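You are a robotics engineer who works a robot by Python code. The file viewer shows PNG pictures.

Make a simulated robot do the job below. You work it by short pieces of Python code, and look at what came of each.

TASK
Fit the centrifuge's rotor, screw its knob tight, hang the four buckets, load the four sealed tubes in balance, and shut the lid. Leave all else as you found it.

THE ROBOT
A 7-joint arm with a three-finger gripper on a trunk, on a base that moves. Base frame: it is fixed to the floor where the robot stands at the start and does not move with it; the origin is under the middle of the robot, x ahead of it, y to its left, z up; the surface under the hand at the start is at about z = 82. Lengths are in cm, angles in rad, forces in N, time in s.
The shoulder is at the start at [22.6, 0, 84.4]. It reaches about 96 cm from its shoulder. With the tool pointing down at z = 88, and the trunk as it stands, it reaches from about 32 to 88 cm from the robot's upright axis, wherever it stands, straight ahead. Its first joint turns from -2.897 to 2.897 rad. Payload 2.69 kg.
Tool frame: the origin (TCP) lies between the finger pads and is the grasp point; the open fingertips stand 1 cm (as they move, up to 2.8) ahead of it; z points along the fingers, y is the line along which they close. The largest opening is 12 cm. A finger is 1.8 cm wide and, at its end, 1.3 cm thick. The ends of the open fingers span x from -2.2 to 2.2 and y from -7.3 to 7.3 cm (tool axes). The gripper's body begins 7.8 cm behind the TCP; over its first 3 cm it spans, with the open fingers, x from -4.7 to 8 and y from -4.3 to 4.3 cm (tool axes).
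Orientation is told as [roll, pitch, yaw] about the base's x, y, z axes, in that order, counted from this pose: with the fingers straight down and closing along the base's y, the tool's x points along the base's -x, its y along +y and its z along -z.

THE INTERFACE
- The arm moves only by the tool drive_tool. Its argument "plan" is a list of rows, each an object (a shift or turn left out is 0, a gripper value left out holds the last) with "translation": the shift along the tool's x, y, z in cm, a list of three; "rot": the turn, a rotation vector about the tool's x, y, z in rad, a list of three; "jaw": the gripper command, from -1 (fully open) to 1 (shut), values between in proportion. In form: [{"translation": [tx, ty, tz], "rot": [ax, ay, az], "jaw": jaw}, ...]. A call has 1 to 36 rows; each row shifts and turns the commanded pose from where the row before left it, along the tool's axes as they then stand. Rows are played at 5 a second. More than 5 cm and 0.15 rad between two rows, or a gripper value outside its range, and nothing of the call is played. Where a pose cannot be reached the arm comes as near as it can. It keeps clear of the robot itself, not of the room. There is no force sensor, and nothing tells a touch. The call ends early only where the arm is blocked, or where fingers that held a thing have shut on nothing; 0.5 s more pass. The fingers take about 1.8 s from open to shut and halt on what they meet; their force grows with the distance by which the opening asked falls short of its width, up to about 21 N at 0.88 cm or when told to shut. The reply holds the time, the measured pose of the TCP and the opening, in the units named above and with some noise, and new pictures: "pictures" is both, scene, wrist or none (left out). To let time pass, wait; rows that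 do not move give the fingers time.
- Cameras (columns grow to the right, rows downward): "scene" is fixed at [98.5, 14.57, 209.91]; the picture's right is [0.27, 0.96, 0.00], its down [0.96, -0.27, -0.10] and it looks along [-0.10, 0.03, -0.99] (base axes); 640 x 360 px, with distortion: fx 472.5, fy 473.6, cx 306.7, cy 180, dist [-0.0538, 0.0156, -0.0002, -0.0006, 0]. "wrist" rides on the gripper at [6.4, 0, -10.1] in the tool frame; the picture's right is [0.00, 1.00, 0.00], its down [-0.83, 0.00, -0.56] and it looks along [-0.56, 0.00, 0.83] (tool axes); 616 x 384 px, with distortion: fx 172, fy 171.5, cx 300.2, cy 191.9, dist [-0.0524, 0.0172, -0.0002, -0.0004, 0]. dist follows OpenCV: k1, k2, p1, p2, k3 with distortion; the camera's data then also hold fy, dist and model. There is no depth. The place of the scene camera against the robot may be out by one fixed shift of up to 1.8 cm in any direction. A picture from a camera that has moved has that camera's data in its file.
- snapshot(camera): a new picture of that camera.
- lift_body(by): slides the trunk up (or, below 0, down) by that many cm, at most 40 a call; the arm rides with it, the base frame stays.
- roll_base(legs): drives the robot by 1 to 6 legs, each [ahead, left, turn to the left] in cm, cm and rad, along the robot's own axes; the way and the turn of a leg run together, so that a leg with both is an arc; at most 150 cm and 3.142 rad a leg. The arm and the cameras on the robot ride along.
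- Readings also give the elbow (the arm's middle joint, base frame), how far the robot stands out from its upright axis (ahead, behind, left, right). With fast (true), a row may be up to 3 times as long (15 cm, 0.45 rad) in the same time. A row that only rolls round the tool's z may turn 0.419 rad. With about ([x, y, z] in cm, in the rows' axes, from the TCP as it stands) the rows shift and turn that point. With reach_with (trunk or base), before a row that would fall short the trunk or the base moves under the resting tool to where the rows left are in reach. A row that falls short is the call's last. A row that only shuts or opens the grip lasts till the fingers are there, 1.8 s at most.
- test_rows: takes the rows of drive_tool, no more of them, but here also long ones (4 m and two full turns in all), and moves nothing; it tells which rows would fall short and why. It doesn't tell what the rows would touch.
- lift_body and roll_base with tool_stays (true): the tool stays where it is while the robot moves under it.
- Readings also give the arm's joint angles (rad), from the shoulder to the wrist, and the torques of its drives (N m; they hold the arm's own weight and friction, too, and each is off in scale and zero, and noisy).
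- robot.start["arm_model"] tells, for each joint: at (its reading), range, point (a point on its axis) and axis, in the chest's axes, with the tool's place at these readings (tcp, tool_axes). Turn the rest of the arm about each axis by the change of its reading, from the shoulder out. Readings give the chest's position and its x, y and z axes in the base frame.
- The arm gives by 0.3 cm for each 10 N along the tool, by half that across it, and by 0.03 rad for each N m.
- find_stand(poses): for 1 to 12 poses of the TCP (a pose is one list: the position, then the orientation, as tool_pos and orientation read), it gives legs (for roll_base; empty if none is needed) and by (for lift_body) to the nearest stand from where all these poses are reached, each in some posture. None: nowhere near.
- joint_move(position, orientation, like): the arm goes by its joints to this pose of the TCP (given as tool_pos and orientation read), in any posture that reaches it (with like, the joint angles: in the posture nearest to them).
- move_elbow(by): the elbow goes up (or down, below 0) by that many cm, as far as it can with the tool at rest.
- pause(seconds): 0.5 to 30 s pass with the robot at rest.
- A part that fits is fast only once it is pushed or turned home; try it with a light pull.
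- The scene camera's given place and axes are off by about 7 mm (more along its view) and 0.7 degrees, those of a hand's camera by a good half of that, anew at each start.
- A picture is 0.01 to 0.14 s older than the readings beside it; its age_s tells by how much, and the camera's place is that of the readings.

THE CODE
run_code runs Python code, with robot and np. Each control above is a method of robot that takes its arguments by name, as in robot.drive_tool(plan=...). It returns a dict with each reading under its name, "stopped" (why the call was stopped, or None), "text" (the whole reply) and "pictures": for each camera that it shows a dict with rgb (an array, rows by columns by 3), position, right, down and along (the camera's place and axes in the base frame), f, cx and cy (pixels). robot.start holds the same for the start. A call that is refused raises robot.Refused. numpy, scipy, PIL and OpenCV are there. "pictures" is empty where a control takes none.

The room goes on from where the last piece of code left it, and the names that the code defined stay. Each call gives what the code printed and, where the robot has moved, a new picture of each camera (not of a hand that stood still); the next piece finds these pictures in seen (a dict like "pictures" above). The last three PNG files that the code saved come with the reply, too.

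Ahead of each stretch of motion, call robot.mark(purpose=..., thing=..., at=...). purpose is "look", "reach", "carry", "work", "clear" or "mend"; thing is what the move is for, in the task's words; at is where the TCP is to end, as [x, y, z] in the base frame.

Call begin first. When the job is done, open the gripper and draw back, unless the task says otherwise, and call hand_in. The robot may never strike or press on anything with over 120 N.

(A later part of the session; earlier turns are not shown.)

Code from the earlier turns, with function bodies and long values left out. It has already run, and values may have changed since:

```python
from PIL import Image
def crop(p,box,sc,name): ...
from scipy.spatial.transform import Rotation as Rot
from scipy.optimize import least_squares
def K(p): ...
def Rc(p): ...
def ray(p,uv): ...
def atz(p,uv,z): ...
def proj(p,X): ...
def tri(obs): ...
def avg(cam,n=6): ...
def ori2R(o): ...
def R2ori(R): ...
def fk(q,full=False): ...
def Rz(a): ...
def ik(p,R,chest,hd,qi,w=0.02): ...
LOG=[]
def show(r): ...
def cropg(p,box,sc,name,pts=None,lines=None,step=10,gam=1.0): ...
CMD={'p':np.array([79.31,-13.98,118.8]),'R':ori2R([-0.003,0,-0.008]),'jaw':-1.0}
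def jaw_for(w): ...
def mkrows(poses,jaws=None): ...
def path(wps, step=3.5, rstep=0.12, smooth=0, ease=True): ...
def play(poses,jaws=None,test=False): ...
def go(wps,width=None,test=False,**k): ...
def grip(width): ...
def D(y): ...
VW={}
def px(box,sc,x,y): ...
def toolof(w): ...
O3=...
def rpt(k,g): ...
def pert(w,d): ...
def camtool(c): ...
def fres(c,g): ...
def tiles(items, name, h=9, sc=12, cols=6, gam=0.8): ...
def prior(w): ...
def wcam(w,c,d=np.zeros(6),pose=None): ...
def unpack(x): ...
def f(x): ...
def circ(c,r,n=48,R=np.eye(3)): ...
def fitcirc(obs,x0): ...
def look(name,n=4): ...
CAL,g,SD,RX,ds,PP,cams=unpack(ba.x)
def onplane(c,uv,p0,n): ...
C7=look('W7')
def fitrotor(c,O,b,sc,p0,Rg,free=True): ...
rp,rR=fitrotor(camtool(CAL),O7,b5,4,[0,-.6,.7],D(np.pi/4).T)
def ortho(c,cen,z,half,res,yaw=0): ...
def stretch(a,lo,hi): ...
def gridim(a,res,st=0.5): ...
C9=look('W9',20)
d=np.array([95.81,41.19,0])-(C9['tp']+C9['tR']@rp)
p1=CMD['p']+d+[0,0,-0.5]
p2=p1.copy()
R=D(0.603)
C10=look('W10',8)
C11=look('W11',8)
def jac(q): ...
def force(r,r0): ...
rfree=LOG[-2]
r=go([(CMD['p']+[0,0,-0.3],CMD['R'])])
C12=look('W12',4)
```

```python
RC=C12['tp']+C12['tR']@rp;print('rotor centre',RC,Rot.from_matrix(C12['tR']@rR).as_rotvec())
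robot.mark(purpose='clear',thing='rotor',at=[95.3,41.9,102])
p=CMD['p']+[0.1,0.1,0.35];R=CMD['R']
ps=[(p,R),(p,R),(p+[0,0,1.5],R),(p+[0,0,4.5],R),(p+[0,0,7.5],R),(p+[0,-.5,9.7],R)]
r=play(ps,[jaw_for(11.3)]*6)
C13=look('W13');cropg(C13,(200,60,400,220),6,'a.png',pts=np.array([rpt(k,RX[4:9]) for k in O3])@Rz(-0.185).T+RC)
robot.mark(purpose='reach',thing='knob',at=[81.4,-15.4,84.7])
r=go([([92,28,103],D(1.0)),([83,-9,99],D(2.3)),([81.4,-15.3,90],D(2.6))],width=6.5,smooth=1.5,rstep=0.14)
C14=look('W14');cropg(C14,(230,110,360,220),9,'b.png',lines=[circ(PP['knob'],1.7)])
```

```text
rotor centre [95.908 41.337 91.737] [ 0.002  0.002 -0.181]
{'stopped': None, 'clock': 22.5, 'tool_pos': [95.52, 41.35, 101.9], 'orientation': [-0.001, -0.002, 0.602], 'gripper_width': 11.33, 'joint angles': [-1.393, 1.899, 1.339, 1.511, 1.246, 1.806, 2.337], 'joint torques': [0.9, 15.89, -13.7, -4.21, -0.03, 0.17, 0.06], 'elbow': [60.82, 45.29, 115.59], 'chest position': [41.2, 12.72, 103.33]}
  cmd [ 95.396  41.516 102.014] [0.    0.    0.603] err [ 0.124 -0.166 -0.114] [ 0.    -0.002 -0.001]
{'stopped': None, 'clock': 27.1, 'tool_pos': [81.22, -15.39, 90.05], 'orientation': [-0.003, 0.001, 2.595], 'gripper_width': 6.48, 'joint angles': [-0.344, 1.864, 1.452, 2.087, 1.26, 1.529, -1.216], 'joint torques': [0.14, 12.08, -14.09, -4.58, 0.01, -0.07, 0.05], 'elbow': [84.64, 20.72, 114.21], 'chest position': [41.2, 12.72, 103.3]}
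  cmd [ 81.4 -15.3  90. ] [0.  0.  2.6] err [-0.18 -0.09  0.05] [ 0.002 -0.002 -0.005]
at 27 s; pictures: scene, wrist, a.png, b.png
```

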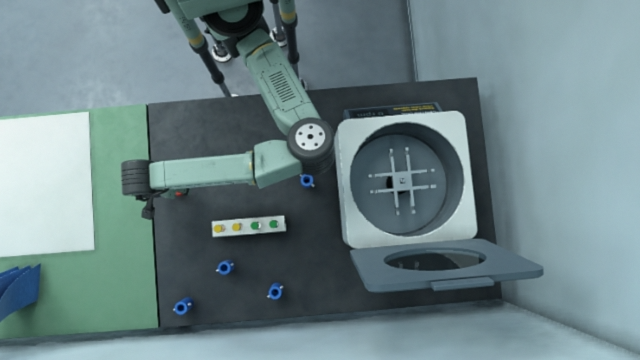

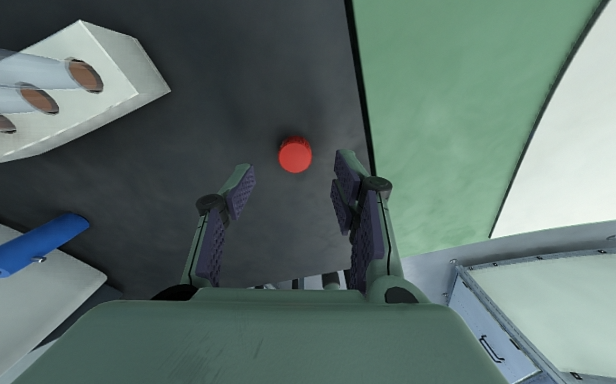

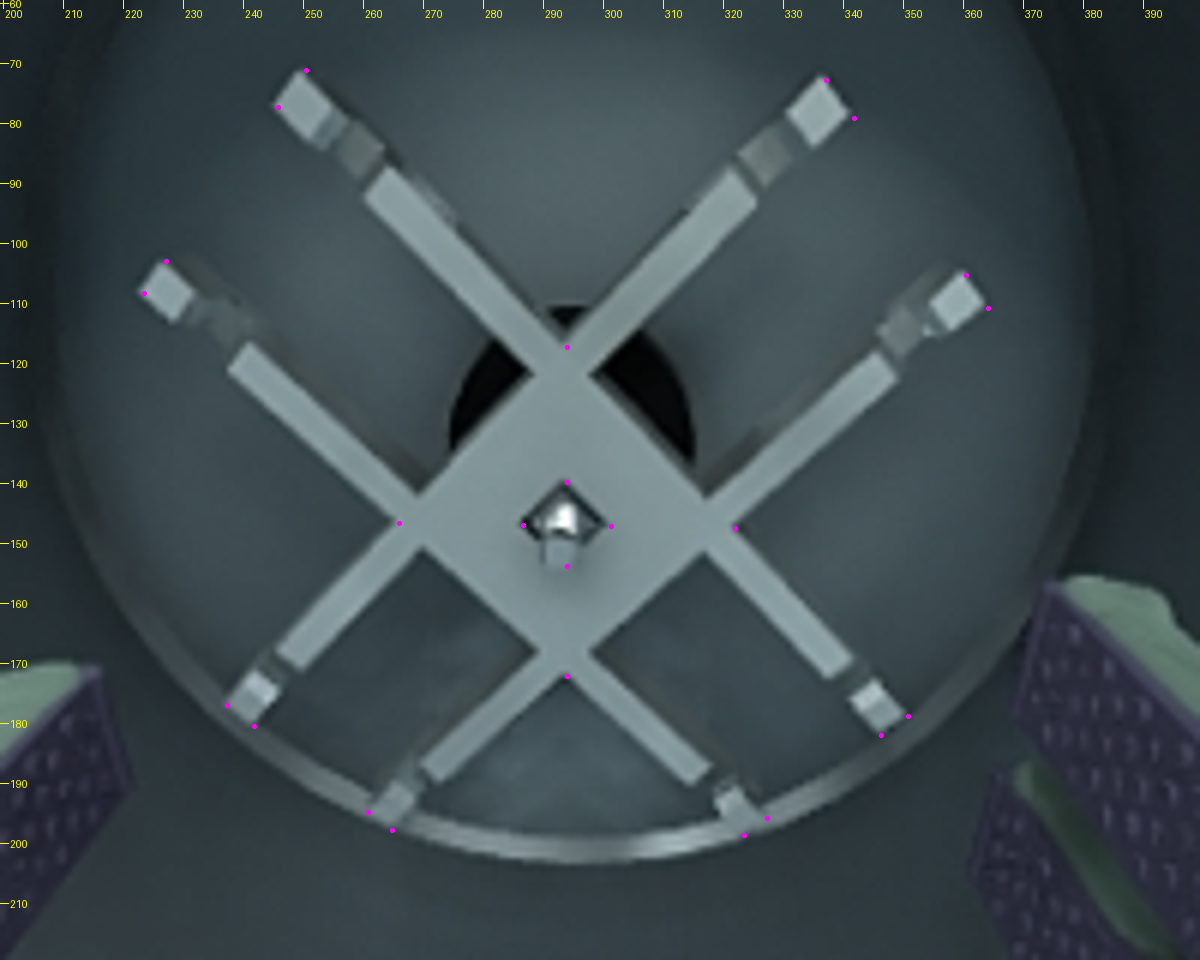

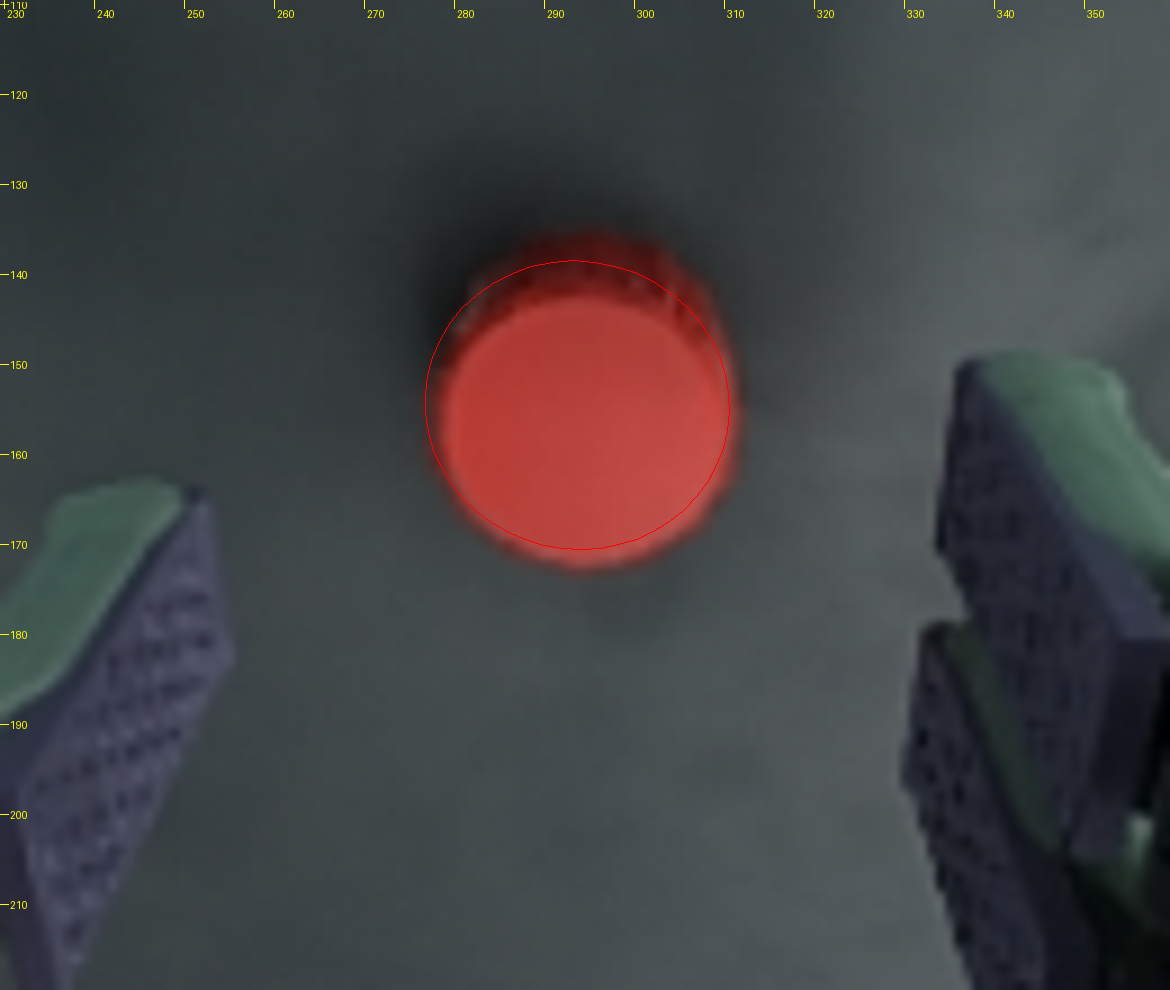

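```python
from scipy.ndimage import map_coordinates,gaussian_filter1d
def edgepts(c,cen,r,feat,span=0.5,n=48,sign=-1,R=np.eye(3),thr=0.0):
    F=feat(c['rgb'].astype(float));out=[];rs=np.linspace(r-span,r+span,81)
    for a in np.linspace(0,2*np.pi,n,endpoint=False):
        uv=proj(c,np.array(cen)+np.outer(rs,R@[np.cos(a),np.sin(a),0]));v=map_coordinates(F,[uv[:,1],uv[:,0]],order=1,mode='nearest')
        sp=np.linalg.norm(uv[1]-uv[0]);gr=sign*gaussian_filter1d(v,0.7/sp,order=1,mode='nearest')/sp;k=np.argmax(gr)
        if 2<k<78 and gr[k]>thr: out.append(uv[k])
    return np.array(out)
def circ_at(c,uvs,z,x0,r=None):
    X=np.array([atz(c,u,z) for u in uvs])
    rr=least_squares(lambda x:np.linalg.norm(X[:,:2]-x[:2],axis=1)-(x[2] if r is None else r),x0,loss='cauchy',f_scale=0.03);return rr.x,np.median(np.abs(rr.fun))
red=lambda a:a[...,0]+a[...,1]*0.5
obs=[]
for n,c in[('W2',cams['W2']),('W3',cams['W3']),('W4',cams['W4']),('W7',C7),('W14',C14)]:
    e=edgepts(c,PP['knob']+[0,0,.2],1.62,red,span=.45);x,m=circ_at(c,e,83.75,[81.3,-15.3,1.6]);print(n,x,m,len(e));obs.append((n,c,proj(c,[x[0],x[1],83.75])[0]))
print(tri([(c,u) for n,c,u in obs]))
KN=tri([(c,u) for n,c,u in obs[1:]])[0];print(KN,atz(C14,obs[-1][2],KN[2]))
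```

```text
W2 [ 81.308 -15.348   1.659] 0.018630424640599275 48
W3 [ 81.36  -15.389   1.633] 0.02077736373531136 48
W4 [ 81.396 -15.45    1.6  ] 0.017517758840093323 48
W7 [ 81.384 -15.369   1.587] 0.020032027073045522 48
W14 [ 81.16  -15.337   1.602] 0.01596950289263921 48
(array([ 81.29 , -15.331,  83.921]), [0.02, 0.01, 0.02, 0.08, 0.09])
[ 81.293 -15.327  83.925] [ 81.218 -15.379  83.925]
at 27 s; pictures: none, as the robot has not moved
```

```python
r=go([([81.32,-15.33,84.95],D(2.6))],width=4.8,step=2)
C15=look('W15');e=edgepts(C15,KN,1.6,red,span=.45);x,m=circ_at(C15,e,83.92,[81.3,-15.3,1.6]);print(x,m,C15['tR'].T@(np.r_[x[:2],83.92]-C15['tp']))
cropg(C15,(230,130,360,230),9,'b.png',lines=[circ([x[0],x[1],83.92],x[2])])
```

```text
{'stopped': None, 'clock': 28.3, 'tool_pos': [81.0, -15.54, 84.99], 'orientation': [-0.003, 0.001, 2.595], 'gripper_width': 4.78, 'joint angles': [-0.328, 1.812, 1.559, 2.121, 1.36, 1.457, -1.244], 'joint torques': [0.06, 12.85, -14.32, -2.78, -0.02, -0.05, -0.01], 'elbow': [85.49, 19.99, 112.07], 'chest position': [41.2, 12.72, 103.3]}
  cmd [ 81.32 -15.33  84.95] [0.  0.  2.6] err [-0.32 -0.21  0.04] [ 0.002 -0.002 -0.005]
[ 81.238 -15.386   1.648] 0.03307388975060899 [ 0.057 -0.26   1.12 ]
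at 28 s; pictures: scene, wrist, b.png
```

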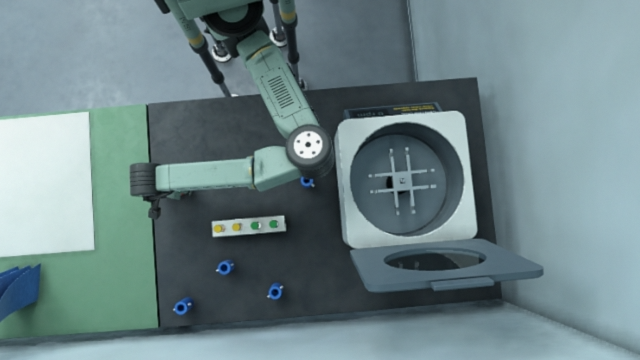

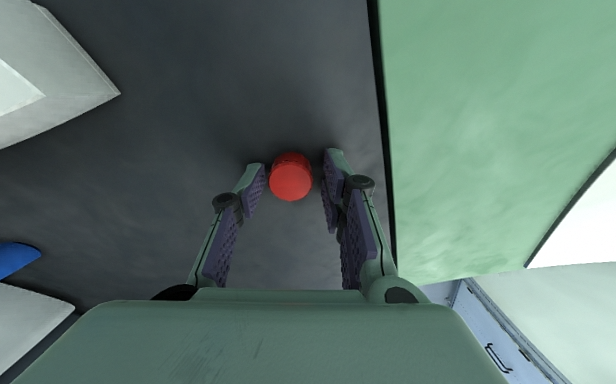

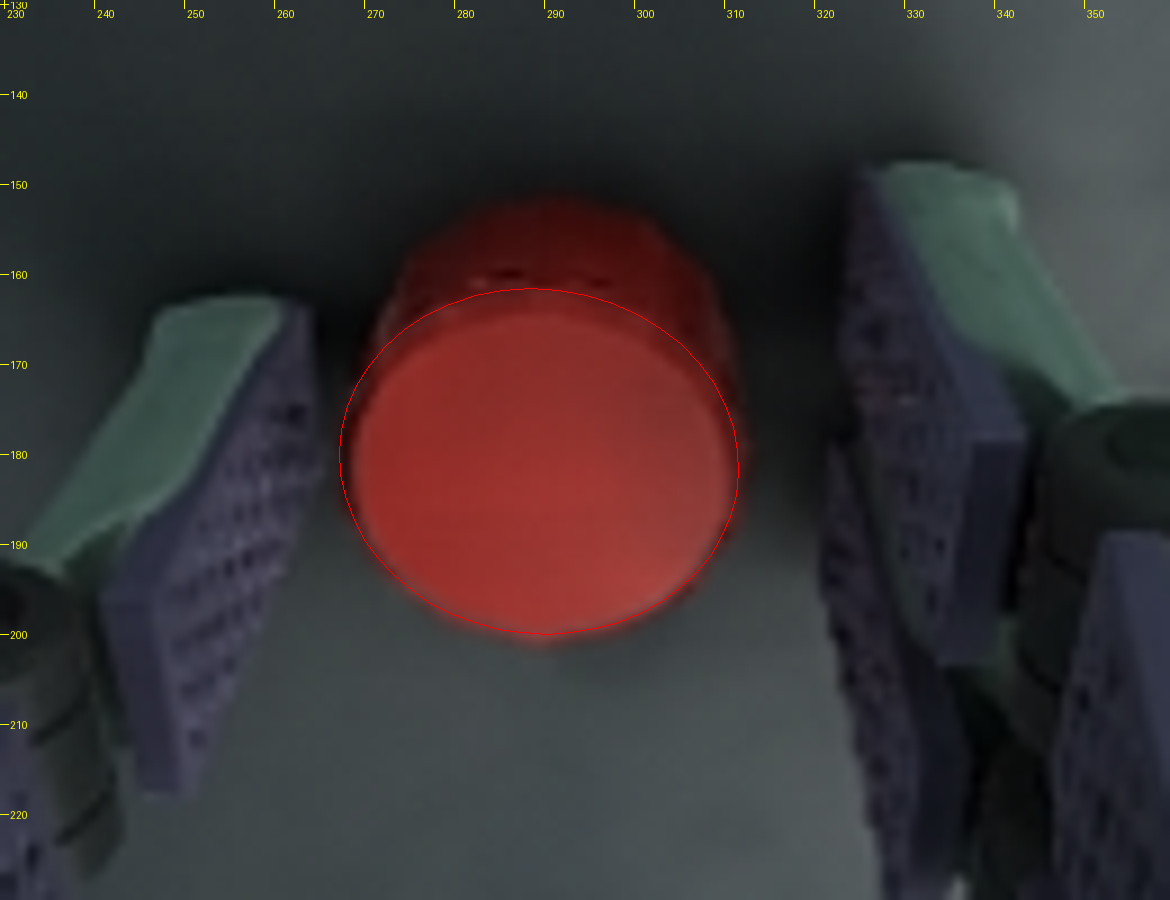

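```python
p=CMD['p']+CMD['R']@np.array([-0.04,-0.22,0]);R=CMD['R']
r=play([(p,R),(p,R)],[1,1])
if 2.6<r['gripper_width']<3.6:
    robot.mark(purpose='carry',thing='knob',at=[95.9,41.35,95.6])
    r=go([(p+[0,0,6],D(2.7)),([83,-7,101],D(3.2)),([92,27,104],D(4.8)),([95.9,41.4,103],D(5.5)),([95.9,41.45,97.8],D(5.7))],smooth=1.2,rstep=0.14)
    C16=look('W16');cropg(C16,(160,40,430,260),5,'a.png',step=20,pts=np.array([rpt(k,RX[4:9]) for k in O3])@Rz(-0.185).T+RC,gam=0.8)
```

```text
{'stopped': None, 'clock': 29.2, 'tool_pos': [81.09, -15.14, 85.06], 'orientation': [-0.003, 0.001, 2.595], 'gripper_width': 3.33, 'joint angles': [-0.335, 1.812, 1.559, 2.122, 1.358, 1.459, -1.237], 'joint torques': [0.63, 12.9, -13.72, -3.61, -0.03, 0.08, 0.03], 'elbow': [85.52, 20.56, 111.91], 'chest position': [41.2, 12.72, 103.3]}
  cmd [ 81.399 -15.121  84.95 ] [0.  0.  2.6] err [-0.309 -0.019  0.11 ] [ 0.002 -0.002 -0.005]
{'stopped': None, 'clock': 34.7, 'tool_pos': [95.71, 41.36, 97.91], 'orientation': [0.002, 0.005, -0.582], 'gripper_width': 3.33, 'joint angles': [-1.414, 1.965, 1.496, 1.562, 1.182, 1.648, -2.745], 'joint torques': [0.64, 16.43, -14.55, -5.49, -0.09, 0.16, 0.05], 'elbow': [59.89, 44.83, 117.46], 'chest position': [41.14, 12.66, 103.44]}
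  cmd [95.9  41.45 97.8 ] [ 0.     0.    -0.583] err [-0.19 -0.09  0.11] [0.004 0.003 0.001]
at 35 s; pictures: scene, wrist, a.png
```

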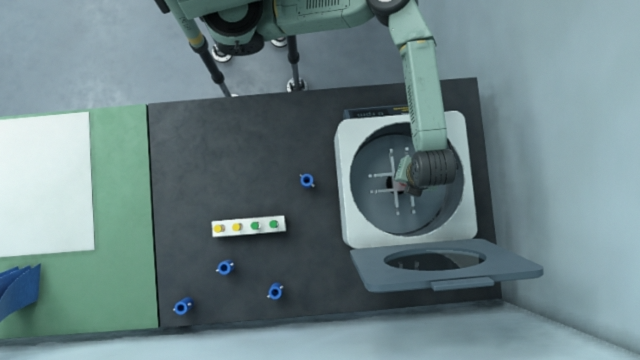

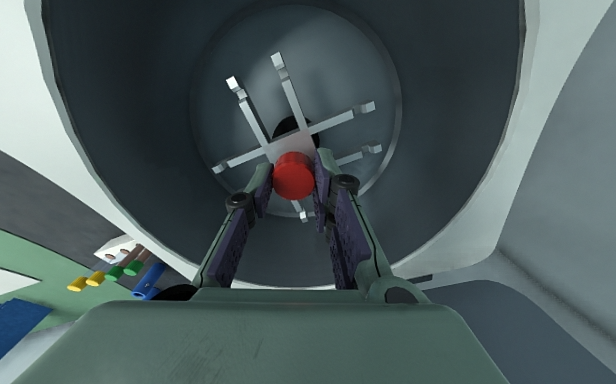

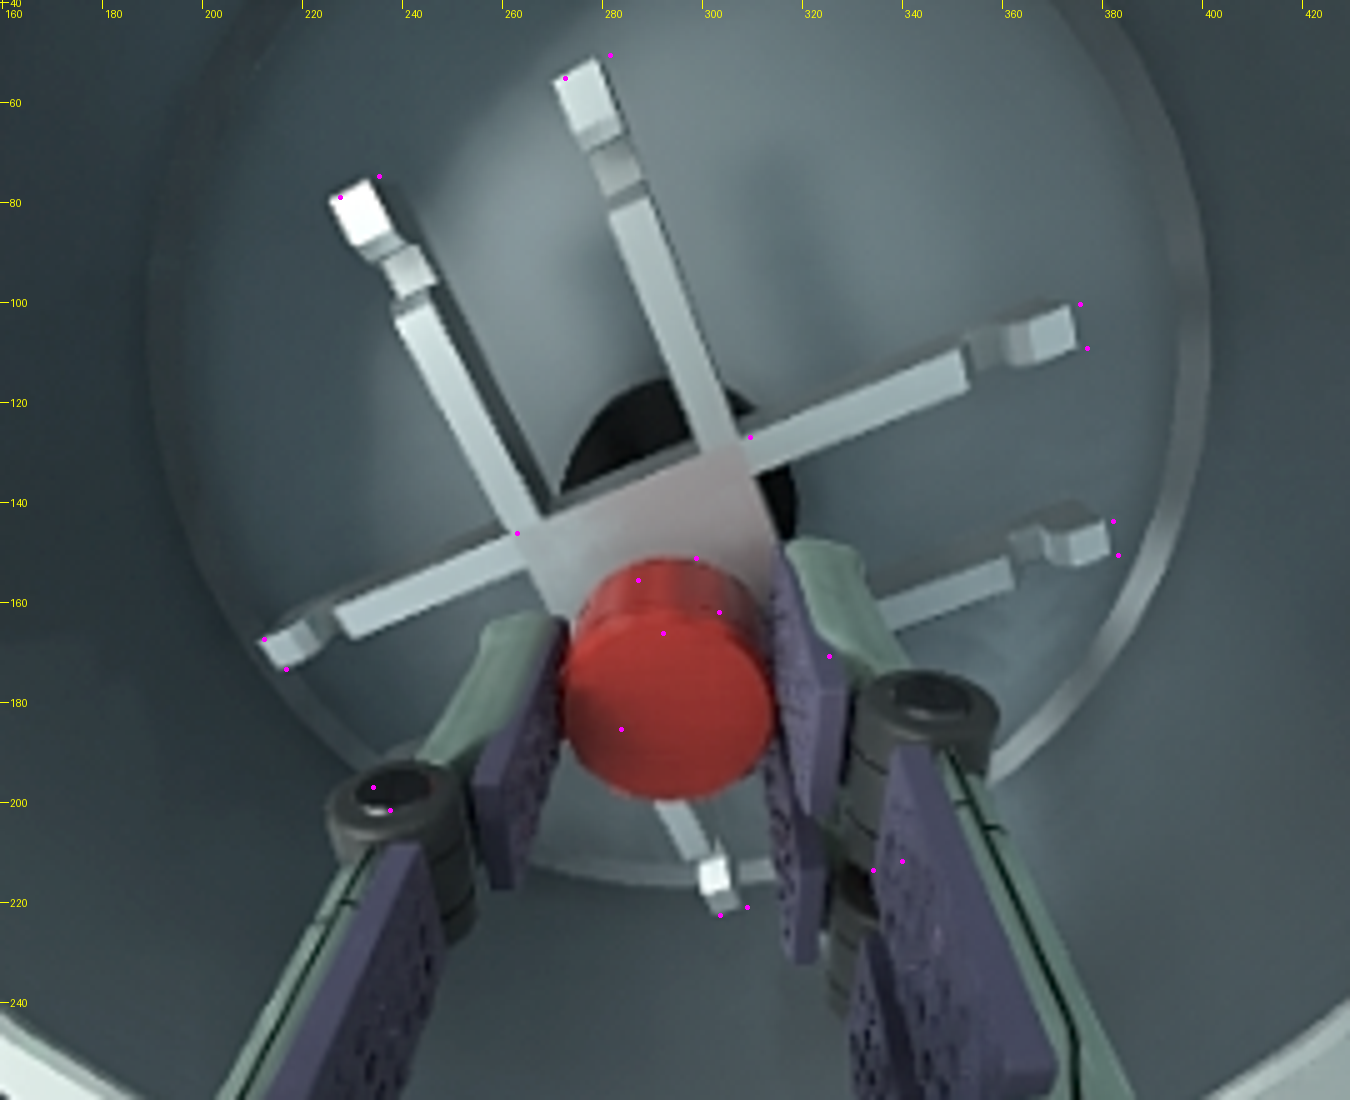

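```python
def rotor_edges(g=None):
    h,c,ci,L,zt=RX[4:9];E=[]
    for k in range(4):
        Rk=Rz(k*np.pi/2)
        for sg in(-1,1):
            for t in list(np.arange(2.8,6.3,0.35))+[7.85,8.1]:
                E.append((Rk@[t,sg*c,0],Rk@[0,sg,0]));E.append((Rk@[t,sg*ci,0],Rk@[0,-sg,0]))
            for t in(0.3,0.7): E.append((Rk@[L,sg*(ci+(c-ci)*t),0],Rk@[1,0,0]))
        for t in np.arange(-1.2,1.3,.4): E.append((Rk@[c,t,0],Rk@[1,0,0]))
    return np.array([e[0] for e in E]),np.array([e[1] for e in E],float)
EP,EN=rotor_edges()
def autorotor(c,cen,yaw,zfix=None,verbose=True):
    a=c['rgb'].astype(float);F=a.mean(2);x=np.r_[cen,yaw,0.]
    ok=(np.abs(a[...,1]-a[...,2])<0.09*F+2)&(a[...,0]>0.6*a[...,2])
    for span in(0.4,0.25,0.18):
        rs=np.linspace(-span,span,41);P=EP@Rz(x[3]).T+x[:3];N=EN@Rz(x[3]).T;idx=[];uvs=[]
        for i in range(len(P)):
            uv=proj(c,P[i]+np.outer(rs,N[i]));ui=proj(c,P[i]-0.3*N[i])[0].round().astype(int)
            if not(0<=ui[0]<F.shape[1] and 0<=ui[1]<285) or not ok[ui[1],ui[0]]: continue
            v=map_coordinates(F,[uv[:,1],uv[:,0]],order=1,mode='nearest');sp=np.linalg.norm(uv[1]-uv[0]);gr=-gaussian_filter1d(v,0.6/sp,order=1,mode='nearest')/sp;k=np.argmax(gr)
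            if 1<k<39 and gr[k]>7: idx.append(i);uvs.append(uv[k])
        rays=np.array([ray(c,u)[1] for u in uvs]);o=c['position']
        def ff(x):
            X=o+rays*((x[2]-o[2])/rays[:,2])[:,None];q=(X-x[:3])@Rz(x[3]);return np.r_[((q-EP[idx])*EN[idx]).sum(1)-x[4],x[4]]
        if zfix is None: r=least_squares(ff,x,loss='cauchy',f_scale=0.04);x=r.x
        else:
            r=least_squares(lambda y:ff(np.r_[y[:2],zfix,y[2:]]),np.r_[x[:2],x[3:]],loss='cauchy',f_scale=0.04);x=np.r_[r.x[:2],zfix,r.x[2:]]
    if verbose: print('rotor',x,len(idx),round(float(np.median(np.abs(r.fun))),3))
    return x[:3],x[3]
for c in(C12,C13): autorotor(c,RC,-.185)
rc,ry=autorotor(C16,RC,-.185)
print('rotor in tool',C16['tR'].T@(rc-C16['tp']))
ct=camtool(CAL);ct['rgb']=C16['rgb']
e=edgepts(ct,[0,0,1.15],1.58,lambda a:a[...,0]-a[...,1]*0.6,span=.3);x,m=circ_at(ct,e,1.15,[0,0,1.6]);print('knob top',x,m)
kb=np.array([atz(ct,px((160,40),5,*q),3.35) for q in[(578,620),(600,585),(635,562),(670,556),(710,566),(745,595)]]);print(kb,np.linalg.norm(kb[:,:2]-x[:2],axis=1))
cropg(ct,(255,140,335,210),13,'b.png',lines=[circ([x[0],x[1],1.15],x[2]),circ([x[0],x[1],3.35],1.7)],gam=.7)
```

```text
rotor [95.919 41.346 91.745 -0.181 -0.008] 224 0.007
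rotor [95.919 41.24  91.735 -0.183 -0.004] 234 0.007
rotor [95.829 41.174 91.712 -0.182 -0.007] 156 0.009
rotor in tool [-0.215 -0.118  6.182]
knob top [ 0.046 -0.053  1.629] 0.05434136613573981
[[ 0.545 -1.571  3.35 ]
 [ 1.173 -1.171  3.35 ]
 [ 1.574 -0.587  3.35 ]
 [ 1.683 -0.022  3.35 ]
 [ 1.524  0.622  3.35 ]
 [ 1.032  1.207  3.35 ]] [1.599 1.587 1.618 1.636 1.624 1.6  ]
at 35 s; pictures: b.png
```

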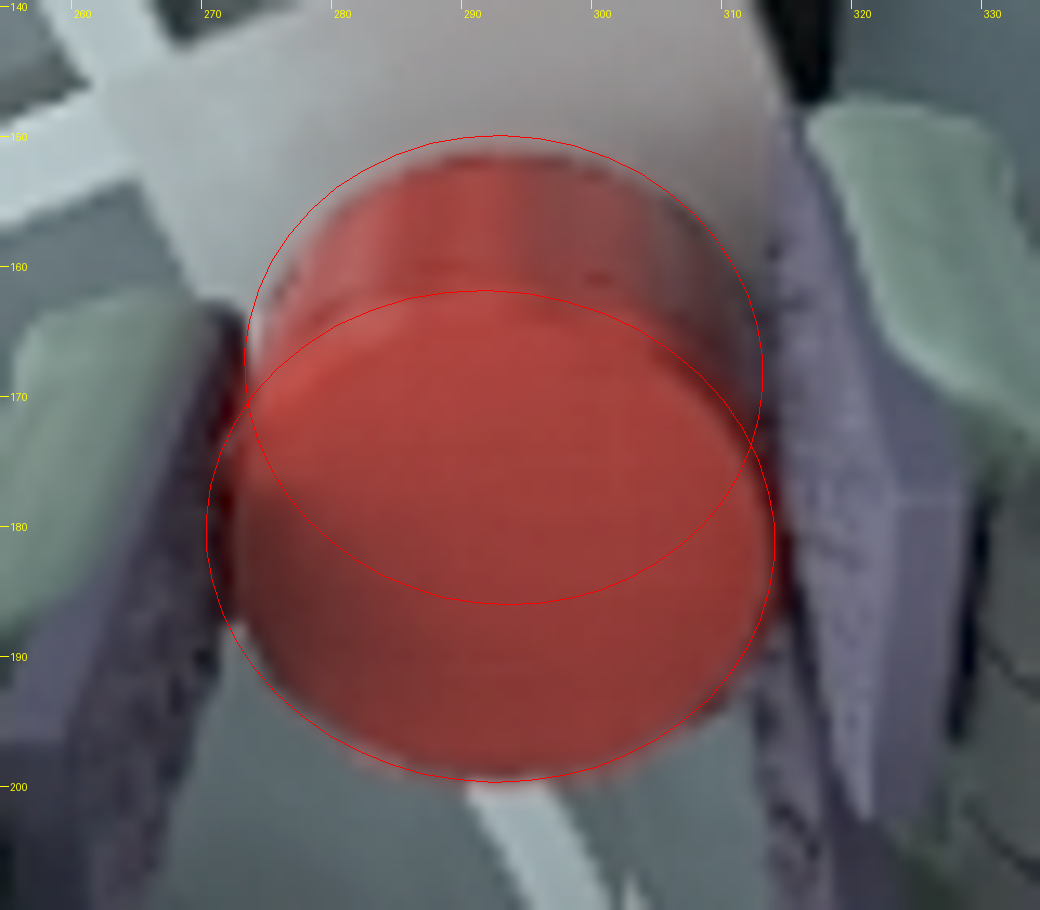

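```python
def stat(name,ref=None,n=3):
    global rc,ry
    c=look(name,n);rc,ry=autorotor(c,rc,ry);t=c['tR'].T@(rc-c['tp']);print('rotor in tool',t, '' if ref is None else force(LOG[-1],ref));return c,t
d=CMD['R']@np.array([-0.21,-0.13,0]);p=CMD['p'];R=CMD['R']
r=play([(p+d+[0,0,-.5],R),(p+d+[0,0,-1.0],R)]);rfree=r
C17,t=stat('W17')
```

```text
{'stopped': None, 'clock': 35.4, 'tool_pos': [96.1, 41.04, 96.89], 'orientation': [0.003, 0.006, -0.586], 'gripper_width': 3.33, 'joint angles': [-1.408, 1.955, 1.508, 1.576, 1.19, 1.63, -2.754], 'joint torques': [0.19, 15.78, -14.51, -4.79, 0.01, 0.0, 0.05], 'elbow': [59.94, 44.82, 117.16], 'chest position': [41.14, 12.66, 103.44]}
  cmd [96.004 41.226 96.8  ] [ 0.     0.    -0.583] err [ 0.096 -0.186  0.09 ] [ 0.006  0.003 -0.003]
rotor [95.986 41.14  91.732 -0.183 -0.006] 164 0.011
rotor in tool [0.112 0.027 5.175]
at 35 s; pictures: scene, wrist
```

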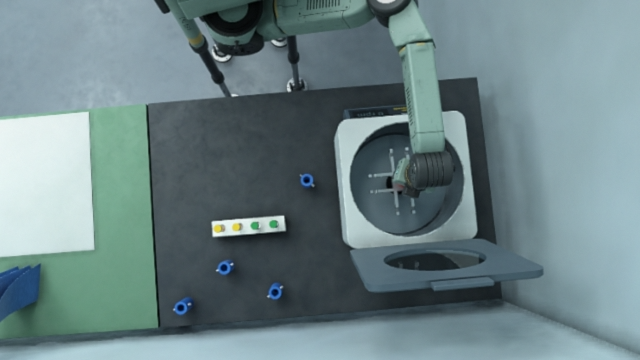

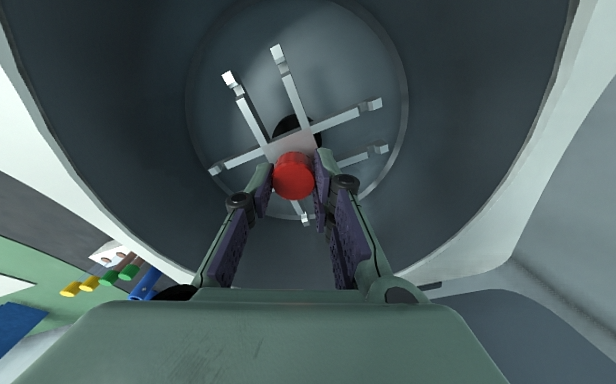

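```python
R=Rot.from_rotvec([-.004,-.003,0]).as_matrix()@CMD['R']
r=go([(CMD['p']+CMD['R']@np.array([0.06,0,0])+[0,0,-1.0],R)],step=0.4,ease=False)
C18,t=stat('W18',rfree)
```

```text
{'stopped': None, 'clock': 36.5, 'tool_pos': [95.9, 41.16, 96.06], 'orientation': [-0.004, -0.005, -0.585], 'gripper_width': 3.33, 'joint angles': [-1.421, 1.939, 1.515, 1.59, 1.197, 1.611, -2.754], 'joint torques': [0.98, 15.61, -14.34, -4.47, -0.1, -0.03, 0.02], 'elbow': [59.98, 45.09, 116.87], 'chest position': [41.14, 12.66, 103.44]}
  cmd [95.954 41.259 95.8  ] [-0.002 -0.005 -0.583] err [-0.054 -0.099  0.26 ] [-0.002  0.001 -0.002]
rotor [95.963 41.154 91.776 -0.181 -0.005] 170 0.011
rotor in tool [-0.012  0.041  4.201] [-0.501  0.98   0.659 -0.107 -0.101 -0.028]
at 36 s; pictures: scene, wrist
```

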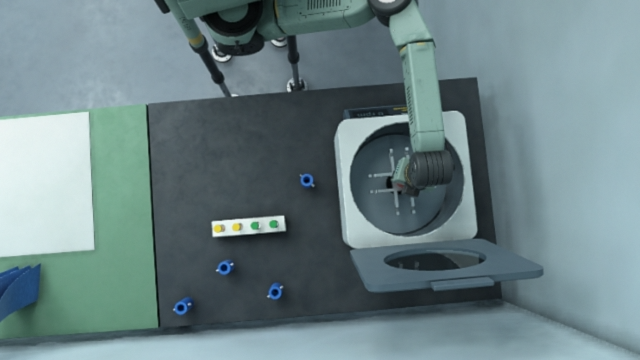

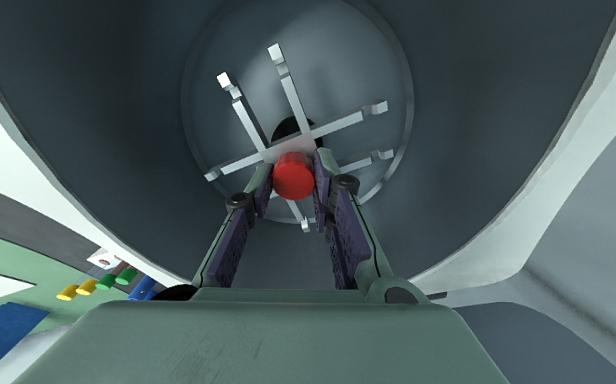

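```python
rfree=r
R=Rot.from_rotvec([.003,.002,0]).as_matrix()@CMD['R']
r=go([(CMD['p']+[0,0,-0.7],R)],step=0.35,ease=False)
C19,t=stat('W19',rfree)
```

```text
{'stopped': None, 'clock': 37.2, 'tool_pos': [95.82, 41.18, 95.74], 'orientation': [-0.001, -0.007, -0.583], 'gripper_width': 3.33, 'joint angles': [-1.419, 1.934, 1.518, 1.59, 1.201, 1.607, -2.754], 'joint torques': [1.45, 12.81, -9.88, -2.84, -0.27, 0.09, 0.04], 'elbow': [59.96, 45.06, 116.48], 'chest position': [41.09, 12.64, 103.47]}
  cmd [95.954 41.259 95.1  ] [-0.    -0.001 -0.583] err [-0.134 -0.079  0.64 ] [-0.004 -0.004  0.   ]
rotor [95.86  41.116 91.793 -0.181 -0.007] 170 0.008
rotor in tool [-0.043 -0.022  3.952] [ 0.318  0.932 10.059 -0.079 -0.073  0.018]
at 37 s; pictures: scene, wrist
```

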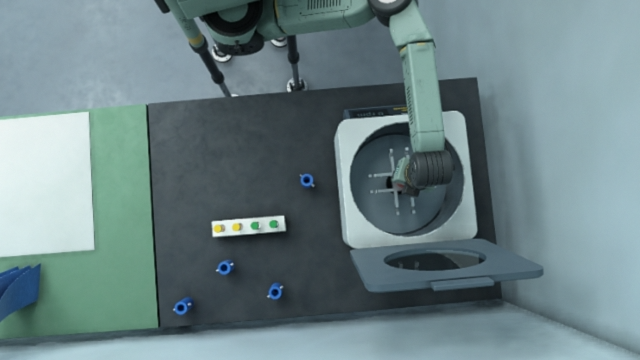

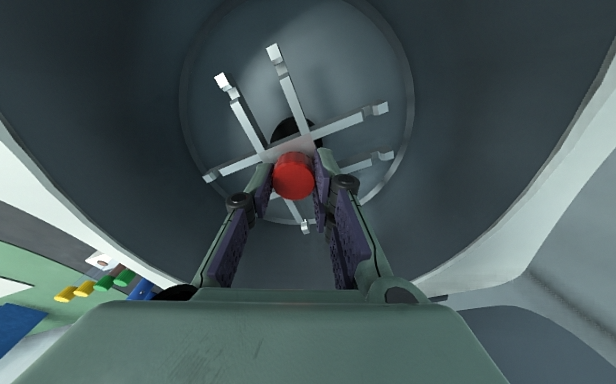

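```python
robot.mark(purpose='work',thing='knob',at=[95.9,41.25,95.1])
def screw(ang,dz=0,st=0.25,jaw=None,dxy=(0,0)):
    n=int(np.ceil(abs(ang)/st));p,R=CMD['p'].copy(),CMD['R'].copy();ps=[]
    if dz or any(dxy):
        a0=np.sign(ang)*min(0.12,abs(ang));p=p+[dxy[0],dxy[1],dz];ps.append((p,R@Rz(a0)))
    else: a0=0
    ps+=[(p,R@Rz(a0+(ang-a0)*(i+1)/n)) for i in range(n)]
    return play(ps,None if jaw is None else [jaw]*len(ps))
_mk=mkrows
def mkrows(poses,jaws=None):
    rows=_mk(poses,jaws)
    for w in rows:
        for k in('translation','rot'): w[k]=[0.0 if abs(v)<1e-8 else v for v in w[k]]
    return rows
r=screw(2.4)
C20,t=stat('W20',rfree)
```

```text
{'stopped': None, 'clock': 39.6, 'tool_pos': [95.63, 41.36, 95.62], 'orientation': [-0.005, -0.006, -2.98], 'gripper_width': 3.33, 'joint angles': [-1.401, 1.81, 1.4, 1.592, 1.328, 1.738, -0.4], 'joint torques': [3.25, 13.5, -13.18, -1.18, -0.82, -1.42, 0.08], 'elbow': [60.27, 46.13, 112.55], 'chest position': [41.09, 12.67, 103.45]}
  cmd [95.954 41.259 95.1  ] [ 0.001  0.001 -2.983] err [-0.324  0.101  0.52 ] [0.005 0.008 0.003]
rotor [95.611 41.3   91.741 -0.183 -0.001] 165 0.009
rotor in tool [-0.101  0.034  3.877] [-2.323  6.001  7.207 -0.392  0.571  0.074]
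at 40 s; pictures: scene, wrist
```

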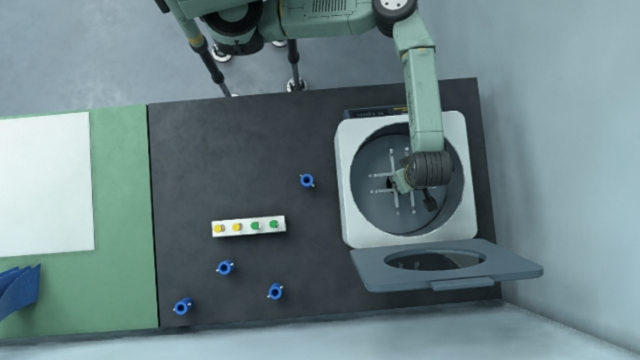

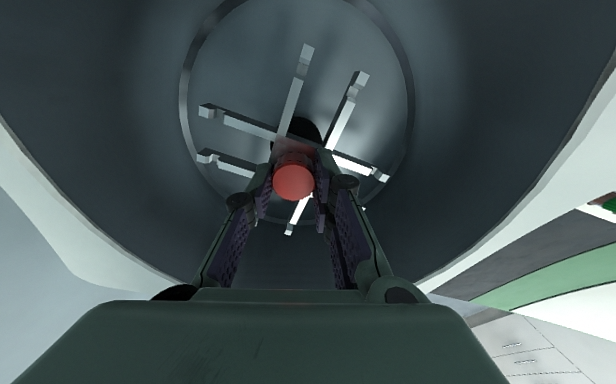

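```python
Image.fromarray(np.hstack([C19['rgb'][130:215,250:340],C20['rgb'][130:215,250:340]])).resize((180*8,85*8),Image.BICUBIC).save('a.png')
AXC=np.array([95.85,41.33])
def screw2(ang,dz=0,e=(0.12,0.03),st=0.145,jaw=None):
    n=int(np.ceil(abs(ang)/st));z,R=CMD['p'][2],CMD['R'].copy();ps=[]
    for i in range(n):
        Ri=R@Rz(ang*(i+1)/n);ps.append((np.r_[AXC,z+dz*(i+1)/n]-Ri@np.r_[e,0],Ri))
    return play(ps,None if jaw is None else [jaw]*n)
r=screw2(1.7,-0.05);C21,t=stat('W21',rfree)
if abs(r['joint torques'][6])<0.2 and not r['stopped']:
    r=screw2(1.55,-0.05);C22,t=stat('W22',rfree)
```

```text
{'stopped': None, 'clock': 42.5, 'tool_pos': [95.83, 41.42, 95.57], 'orientation': [-0.005, -0.001, 1.605], 'gripper_width': 3.33, 'joint angles': [-1.407, 1.803, 1.395, 1.592, 1.332, 1.731, 1.302], 'joint torques': [2.37, 14.84, -13.01, -2.69, -0.12, -0.67, 0.08], 'elbow': [60.64, 46.26, 112.33], 'chest position': [41.02, 12.7, 103.45]}
  cmd [95.876 41.451 95.05 ] [-0.001  0.001  1.6  ] err [-0.046 -0.031  0.52 ] [ 0.002 -0.004  0.005]
rotor [95.843 41.428 91.744 -0.183 -0.005] 173 0.006
rotor in tool [-0.062  0.054  3.814] [-1.735  2.671  4.523 -0.459  0.19   0.065]
{'stopped': None, 'clock': 45.1, 'tool_pos': [95.85, 41.22, 95.58], 'orientation': [-0.002, -0.004, 0.053], 'gripper_width': 3.33, 'joint angles': [-1.393, 1.756, 1.351, 1.593, 1.377, 1.78, 2.84], 'joint torques': [2.2, 14.61, -13.54, -0.62, -0.39, -0.58, 0.04], 'elbow': [61.02, 46.52, 110.54], 'chest position': [41.03, 12.72, 103.5]}
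  cmd [95.971 41.306 95.   ] [-0.001 -0.001  0.05 ] err [-0.121 -0.086  0.58 ] [-0.001 -0.003  0.003]
rotor [95.917 41.216 91.812 -0.183 -0.005] 173 0.006
rotor in tool [-0.055 -0.003  3.776] [ 1.027  5.831  5.014 -0.907  0.646  0.036]
at 45 s; pictures: scene, wrist, a.png
```

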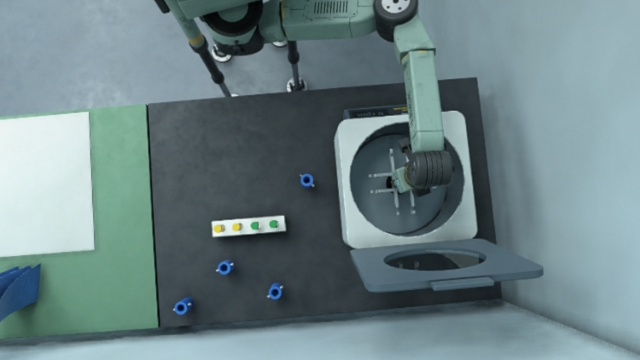

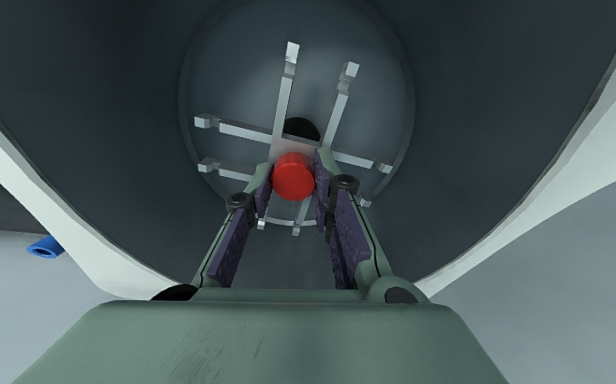

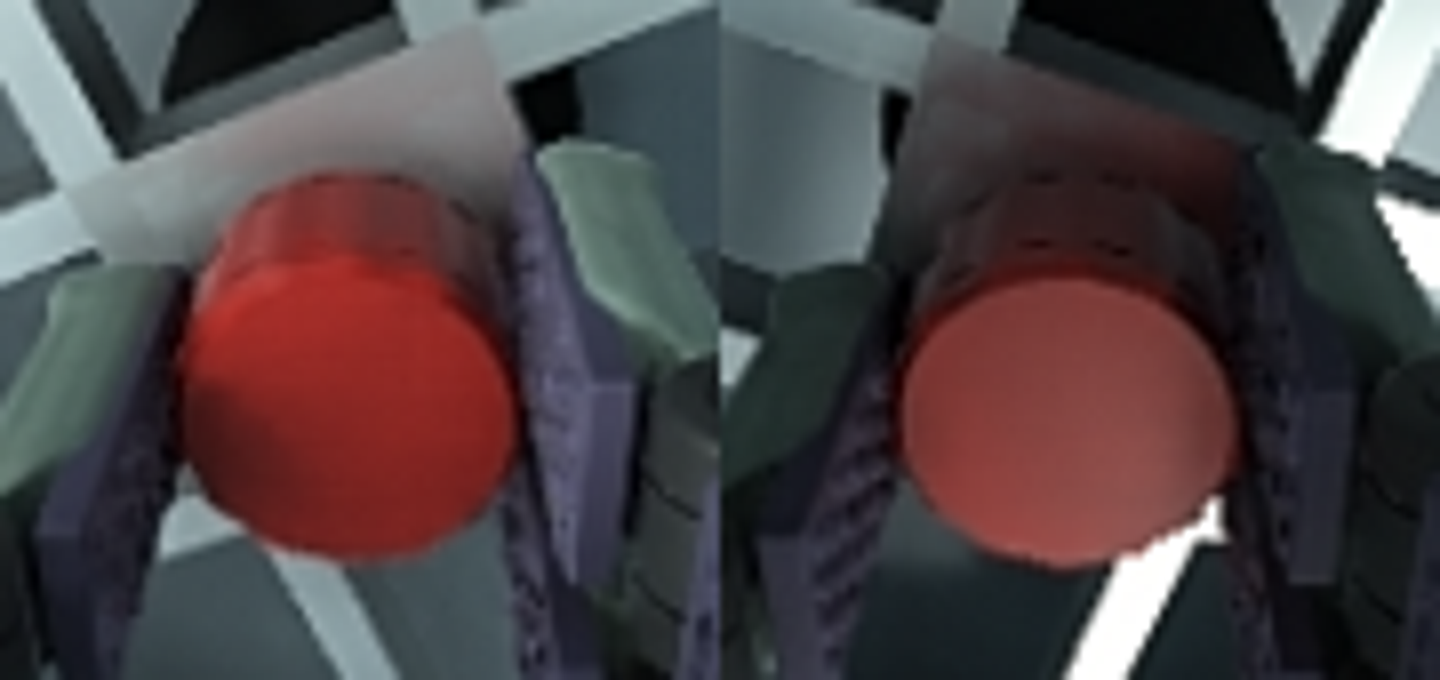

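```python
def rewind(ang,up,name):
    p=CMD['p']+[0,0,up];R=CMD['R'].copy();n=int(np.ceil(ang/0.41))
    Re=R@Rz(-ang);pe=np.r_[AXC,p[2]]-Re@np.array([0.08,0.02,0])
    ps=[(p,R),(p,R)]+[(p,R@Rz(-(ang-0.12)*(i+1)/n)) for i in range(n)]+[(pe,Re)]
    r=play(ps,[None]+[jaw_for(5.0)]*(len(ps)-1));return stat(name)
C23,t=rewind(5.7,0.3,'W23');rfree=LOG[-1]
```

```text
{'stopped': None, 'clock': 49.2, 'tool_pos': [95.86, 41.19, 95.63], 'orientation': [0.003, 0.004, -0.532], 'gripper_width': 5.05, 'joint angles': [-1.415, 2.0, 1.587, 1.592, 1.143, 1.552, -2.786], 'joint torques': [0.55, 16.02, -13.74, -5.79, -0.1, 0.12, 0.03], 'elbow': [59.94, 44.38, 118.18], 'chest position': [41.18, 12.68, 103.51]}
  cmd [95.909 41.272 95.3  ] [-0.    -0.001 -0.533] err [-0.049 -0.082  0.33 ] [0.006 0.003 0.001]
rotor [95.899 41.118 91.773 -0.181 -0.006] 174 0.007
rotor in tool [-0.058 -0.051  3.825]
at 49 s; pictures: scene, wrist
```

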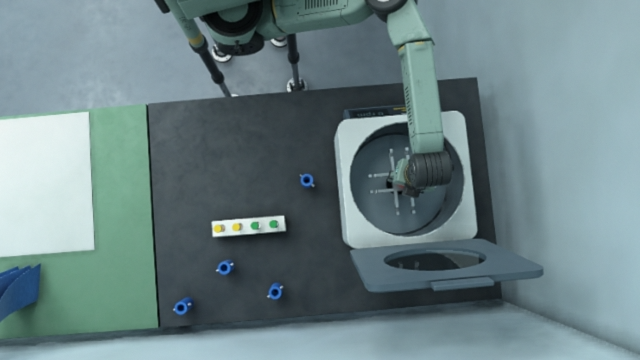

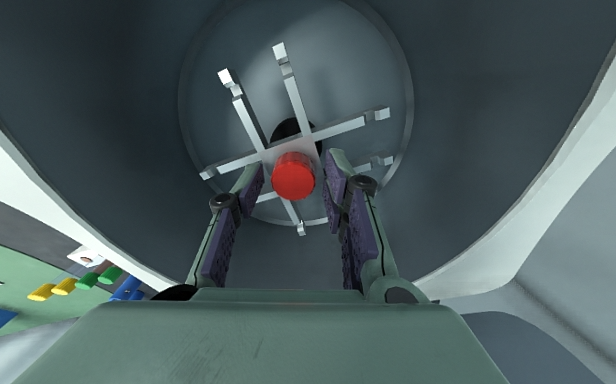

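```python
def turnloop(tag,total=5.6,k=4):
    r=play([(CMD['p']+[0,0,-0.05],CMD['R'])]*2,[1,1])
    for i in range(k):
        y0=ry;r=screw2(total/k,-0.2*total/k/6.28,e=(0.08,0.02));c,t=stat(f'{tag}_{i}',rfree)
        if abs(r['joint torques'][6])>0.22 or r['stopped'] or abs(ry-y0)>0.05: break
    return c
c=turnloop('W24')
```

```text
{'stopped': None, 'clock': 50.1, 'tool_pos': [96.03, 41.1, 95.5], 'orientation': [0.001, -0.002, -0.533], 'gripper_width': 3.36, 'joint angles': [-1.419, 1.998, 1.585, 1.595, 1.145, 1.545, -2.786], 'joint torques': [-0.06, 16.03, -13.86, -5.33, 0.11, 0.11, -0.01], 'elbow': [60.12, 44.43, 118.33], 'chest position': [41.19, 12.68, 103.51]}
  cmd [95.909 41.272 95.25 ] [-0.    -0.001 -0.533] err [ 0.121 -0.172  0.25 ] [ 0.001 -0.001  0.   ]
{'stopped': None, 'clock': 52.5, 'tool_pos': [95.84, 41.03, 95.43], 'orientation': [-0.002, -0.001, -1.934], 'gripper_width': 3.36, 'joint angles': [-1.414, 1.873, 1.459, 1.6, 1.264, 1.67, -1.431], 'joint torques': [1.74, 16.18, -16.51, -4.61, 0.32, -0.99, 0.03], 'elbow': [60.26, 45.66, 114.63], 'chest position': [41.16, 12.62, 103.4]}
  cmd [95.803 41.262 95.206] [ 0.001 -0.001 -1.933] err [ 0.037 -0.232  0.224] [ 0.001  0.003 -0.001]
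rotor [95.812 41.111 91.752 -0.183 -0.003] 154 0.012
rotor in tool [ 0.046 -0.032  3.688] [-3.159  1.989 -1.125 -0.571  0.411  0.018]
{'stopped': None, 'clock': 54.9, 'tool_pos': [95.68, 41.44, 95.3], 'orientation': [-0.001, -0.006, 2.948], 'gripper_width': 3.36, 'joint angles': [-1.405, 1.791, 1.388, 1.6, 1.346, 1.749, -0.049], 'joint torques': [3.45, 16.88, -17.99, -2.93, -0.53, -1.44, 0.09], 'elbow': [60.84, 46.38, 111.83], 'chest position': [41.16, 12.67, 103.58]}
  cmd [95.775 41.365 95.161] [0.001 0.001 2.95 ] err [-0.095  0.075  0.139] [ 0.003  0.007 -0.002]
rotor [95.692 41.368 91.63  -0.183 -0.002] 177 0.012
rotor in tool [0.032 0.016 3.692] [-3.214  6.407 -3.624 -0.658  0.627  0.084]
{'stopped': None, 'clock': 57.2, 'tool_pos': [95.86, 41.43, 95.35], 'orientation': [0.0, -0.01, 1.55], 'gripper_width': 3.36, 'joint angles': [-1.405, 1.812, 1.403, 1.597, 1.333, 1.73, 1.353], 'joint torques': [3.38, 16.34, -17.58, -0.75, -1.33, -0.42, -0.01], 'elbow': [60.79, 46.14, 112.43], 'chest position': [41.13, 12.73, 103.38]}
  cmd [95.872 41.41  95.116] [-0.001  0.001  1.55 ] err [-0.012  0.02   0.234] [0.011 0.001 0.   ]
rotor [95.847 41.364 91.716 -0.186 -0.004] 180 0.013
rotor in tool [0.054 0.033 3.646] [ 2.402 10.506 -2.315 -1.025  0.756 -0.005]
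{'stopped': None, 'clock': 59.5, 'tool_pos': [95.92, 41.37, 95.45], 'orientation': [-0.002, -0.001, 0.146], 'gripper_width': 3.32, 'joint angles': [-1.396, 1.768, 1.365, 1.593, 1.365, 1.765, 2.749], 'joint torques': [0.02, 17.05, -16.14, -1.52, -0.41, 0.76, 0.08], 'elbow': [60.95, 46.5, 111.12], 'chest position': [41.17, 12.72, 103.42]}
  cmd [95.932 41.322 95.072] [-0.001 -0.001  0.15 ] err [-0.012  0.048  0.378] [-0.001 -0.    -0.004]
rotor [95.884 41.264 91.803 -0.183 -0.007] 170 0.008
rotor in tool [ 0.045 -0.009  3.609] [ 6.726  5.833 -2.388 -1.131  0.827  0.072]
at 60 s; pictures: scene, wrist
```

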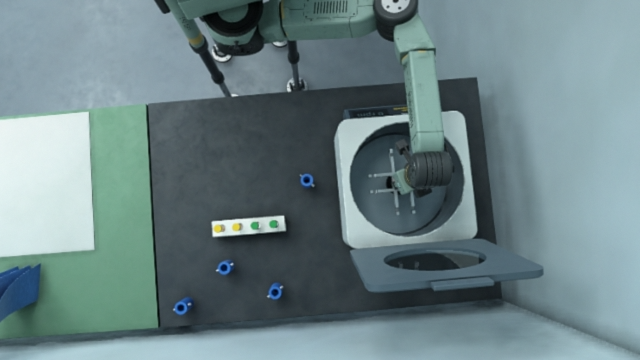

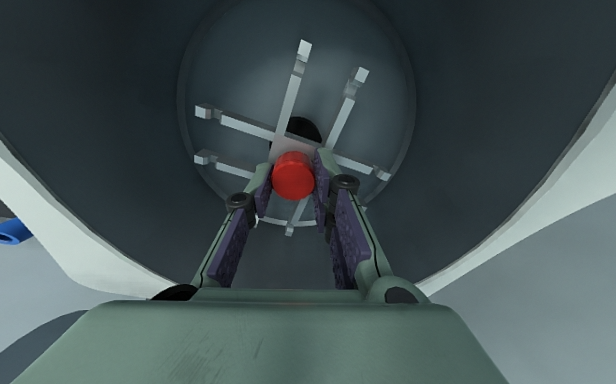

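```python
def knobh(n):
    c=wcam(VW[n],CAL);cc,yy=autorotor(c,rc,ry,verbose=False);xt=c['tR'][:,0];yt=c['tR'][:,1];out=[]
    a=c['rgb'].astype(float);F=a[...,0]-a[...,1]
    for sg,zs in((-1,np.linspace(1.6,3.6,101)),(1,np.linspace(1.2,-.8,101))):
        hs=[]
        for an in np.linspace(-.5,.5,11):
            X=cc+sg*1.6*(np.cos(an)*xt+np.sin(an)*yt)+np.outer(zs,[0,0,1]);uv=proj(c,X);v=map_coordinates(F,[uv[:,1],uv[:,0]],order=1);hs.append(zs[np.argmin(gaussian_filter1d(v,5,order=1,mode='nearest'))])
        out.append(np.mean(np.sort(hs)[2:-2]))
    print(n,np.round(out,3))
names=['W19','W20','W21','W22','W23']+[f'W24_{i}' for i in range(4)]
for n in names: knobh(n)
def strip(names,box,sc,name,cols=5):
    ims=[(255*(VW[n]['rgb'][box[1]:box[3],box[0]:box[2]]/255.)**.7).astype(np.uint8) for n in names];ims+=[ims[0]*0]*(-len(ims)%cols)
    a=np.vstack([np.hstack(ims[i:i+cols]) for i in range(0,len(ims),cols)]);Image.fromarray(a).resize((a.shape[1]*sc,a.shape[0]*sc),Image.BICUBIC).save(name)
strip(names,(265,142,321,204),6,'a.png')
```

```text
W19 [2.711 0.323]
W20 [2.626 0.683]
W21 [2.637 0.189]
W22 [2.617 0.229]
W23 [2.609 0.166]
W24_0 [2.543 0.089]
W24_1 [2.529 0.909]
W24_2 [2.514 0.137]
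W24_3 [2.509 0.117]
at 60 s; pictures: a.png
```

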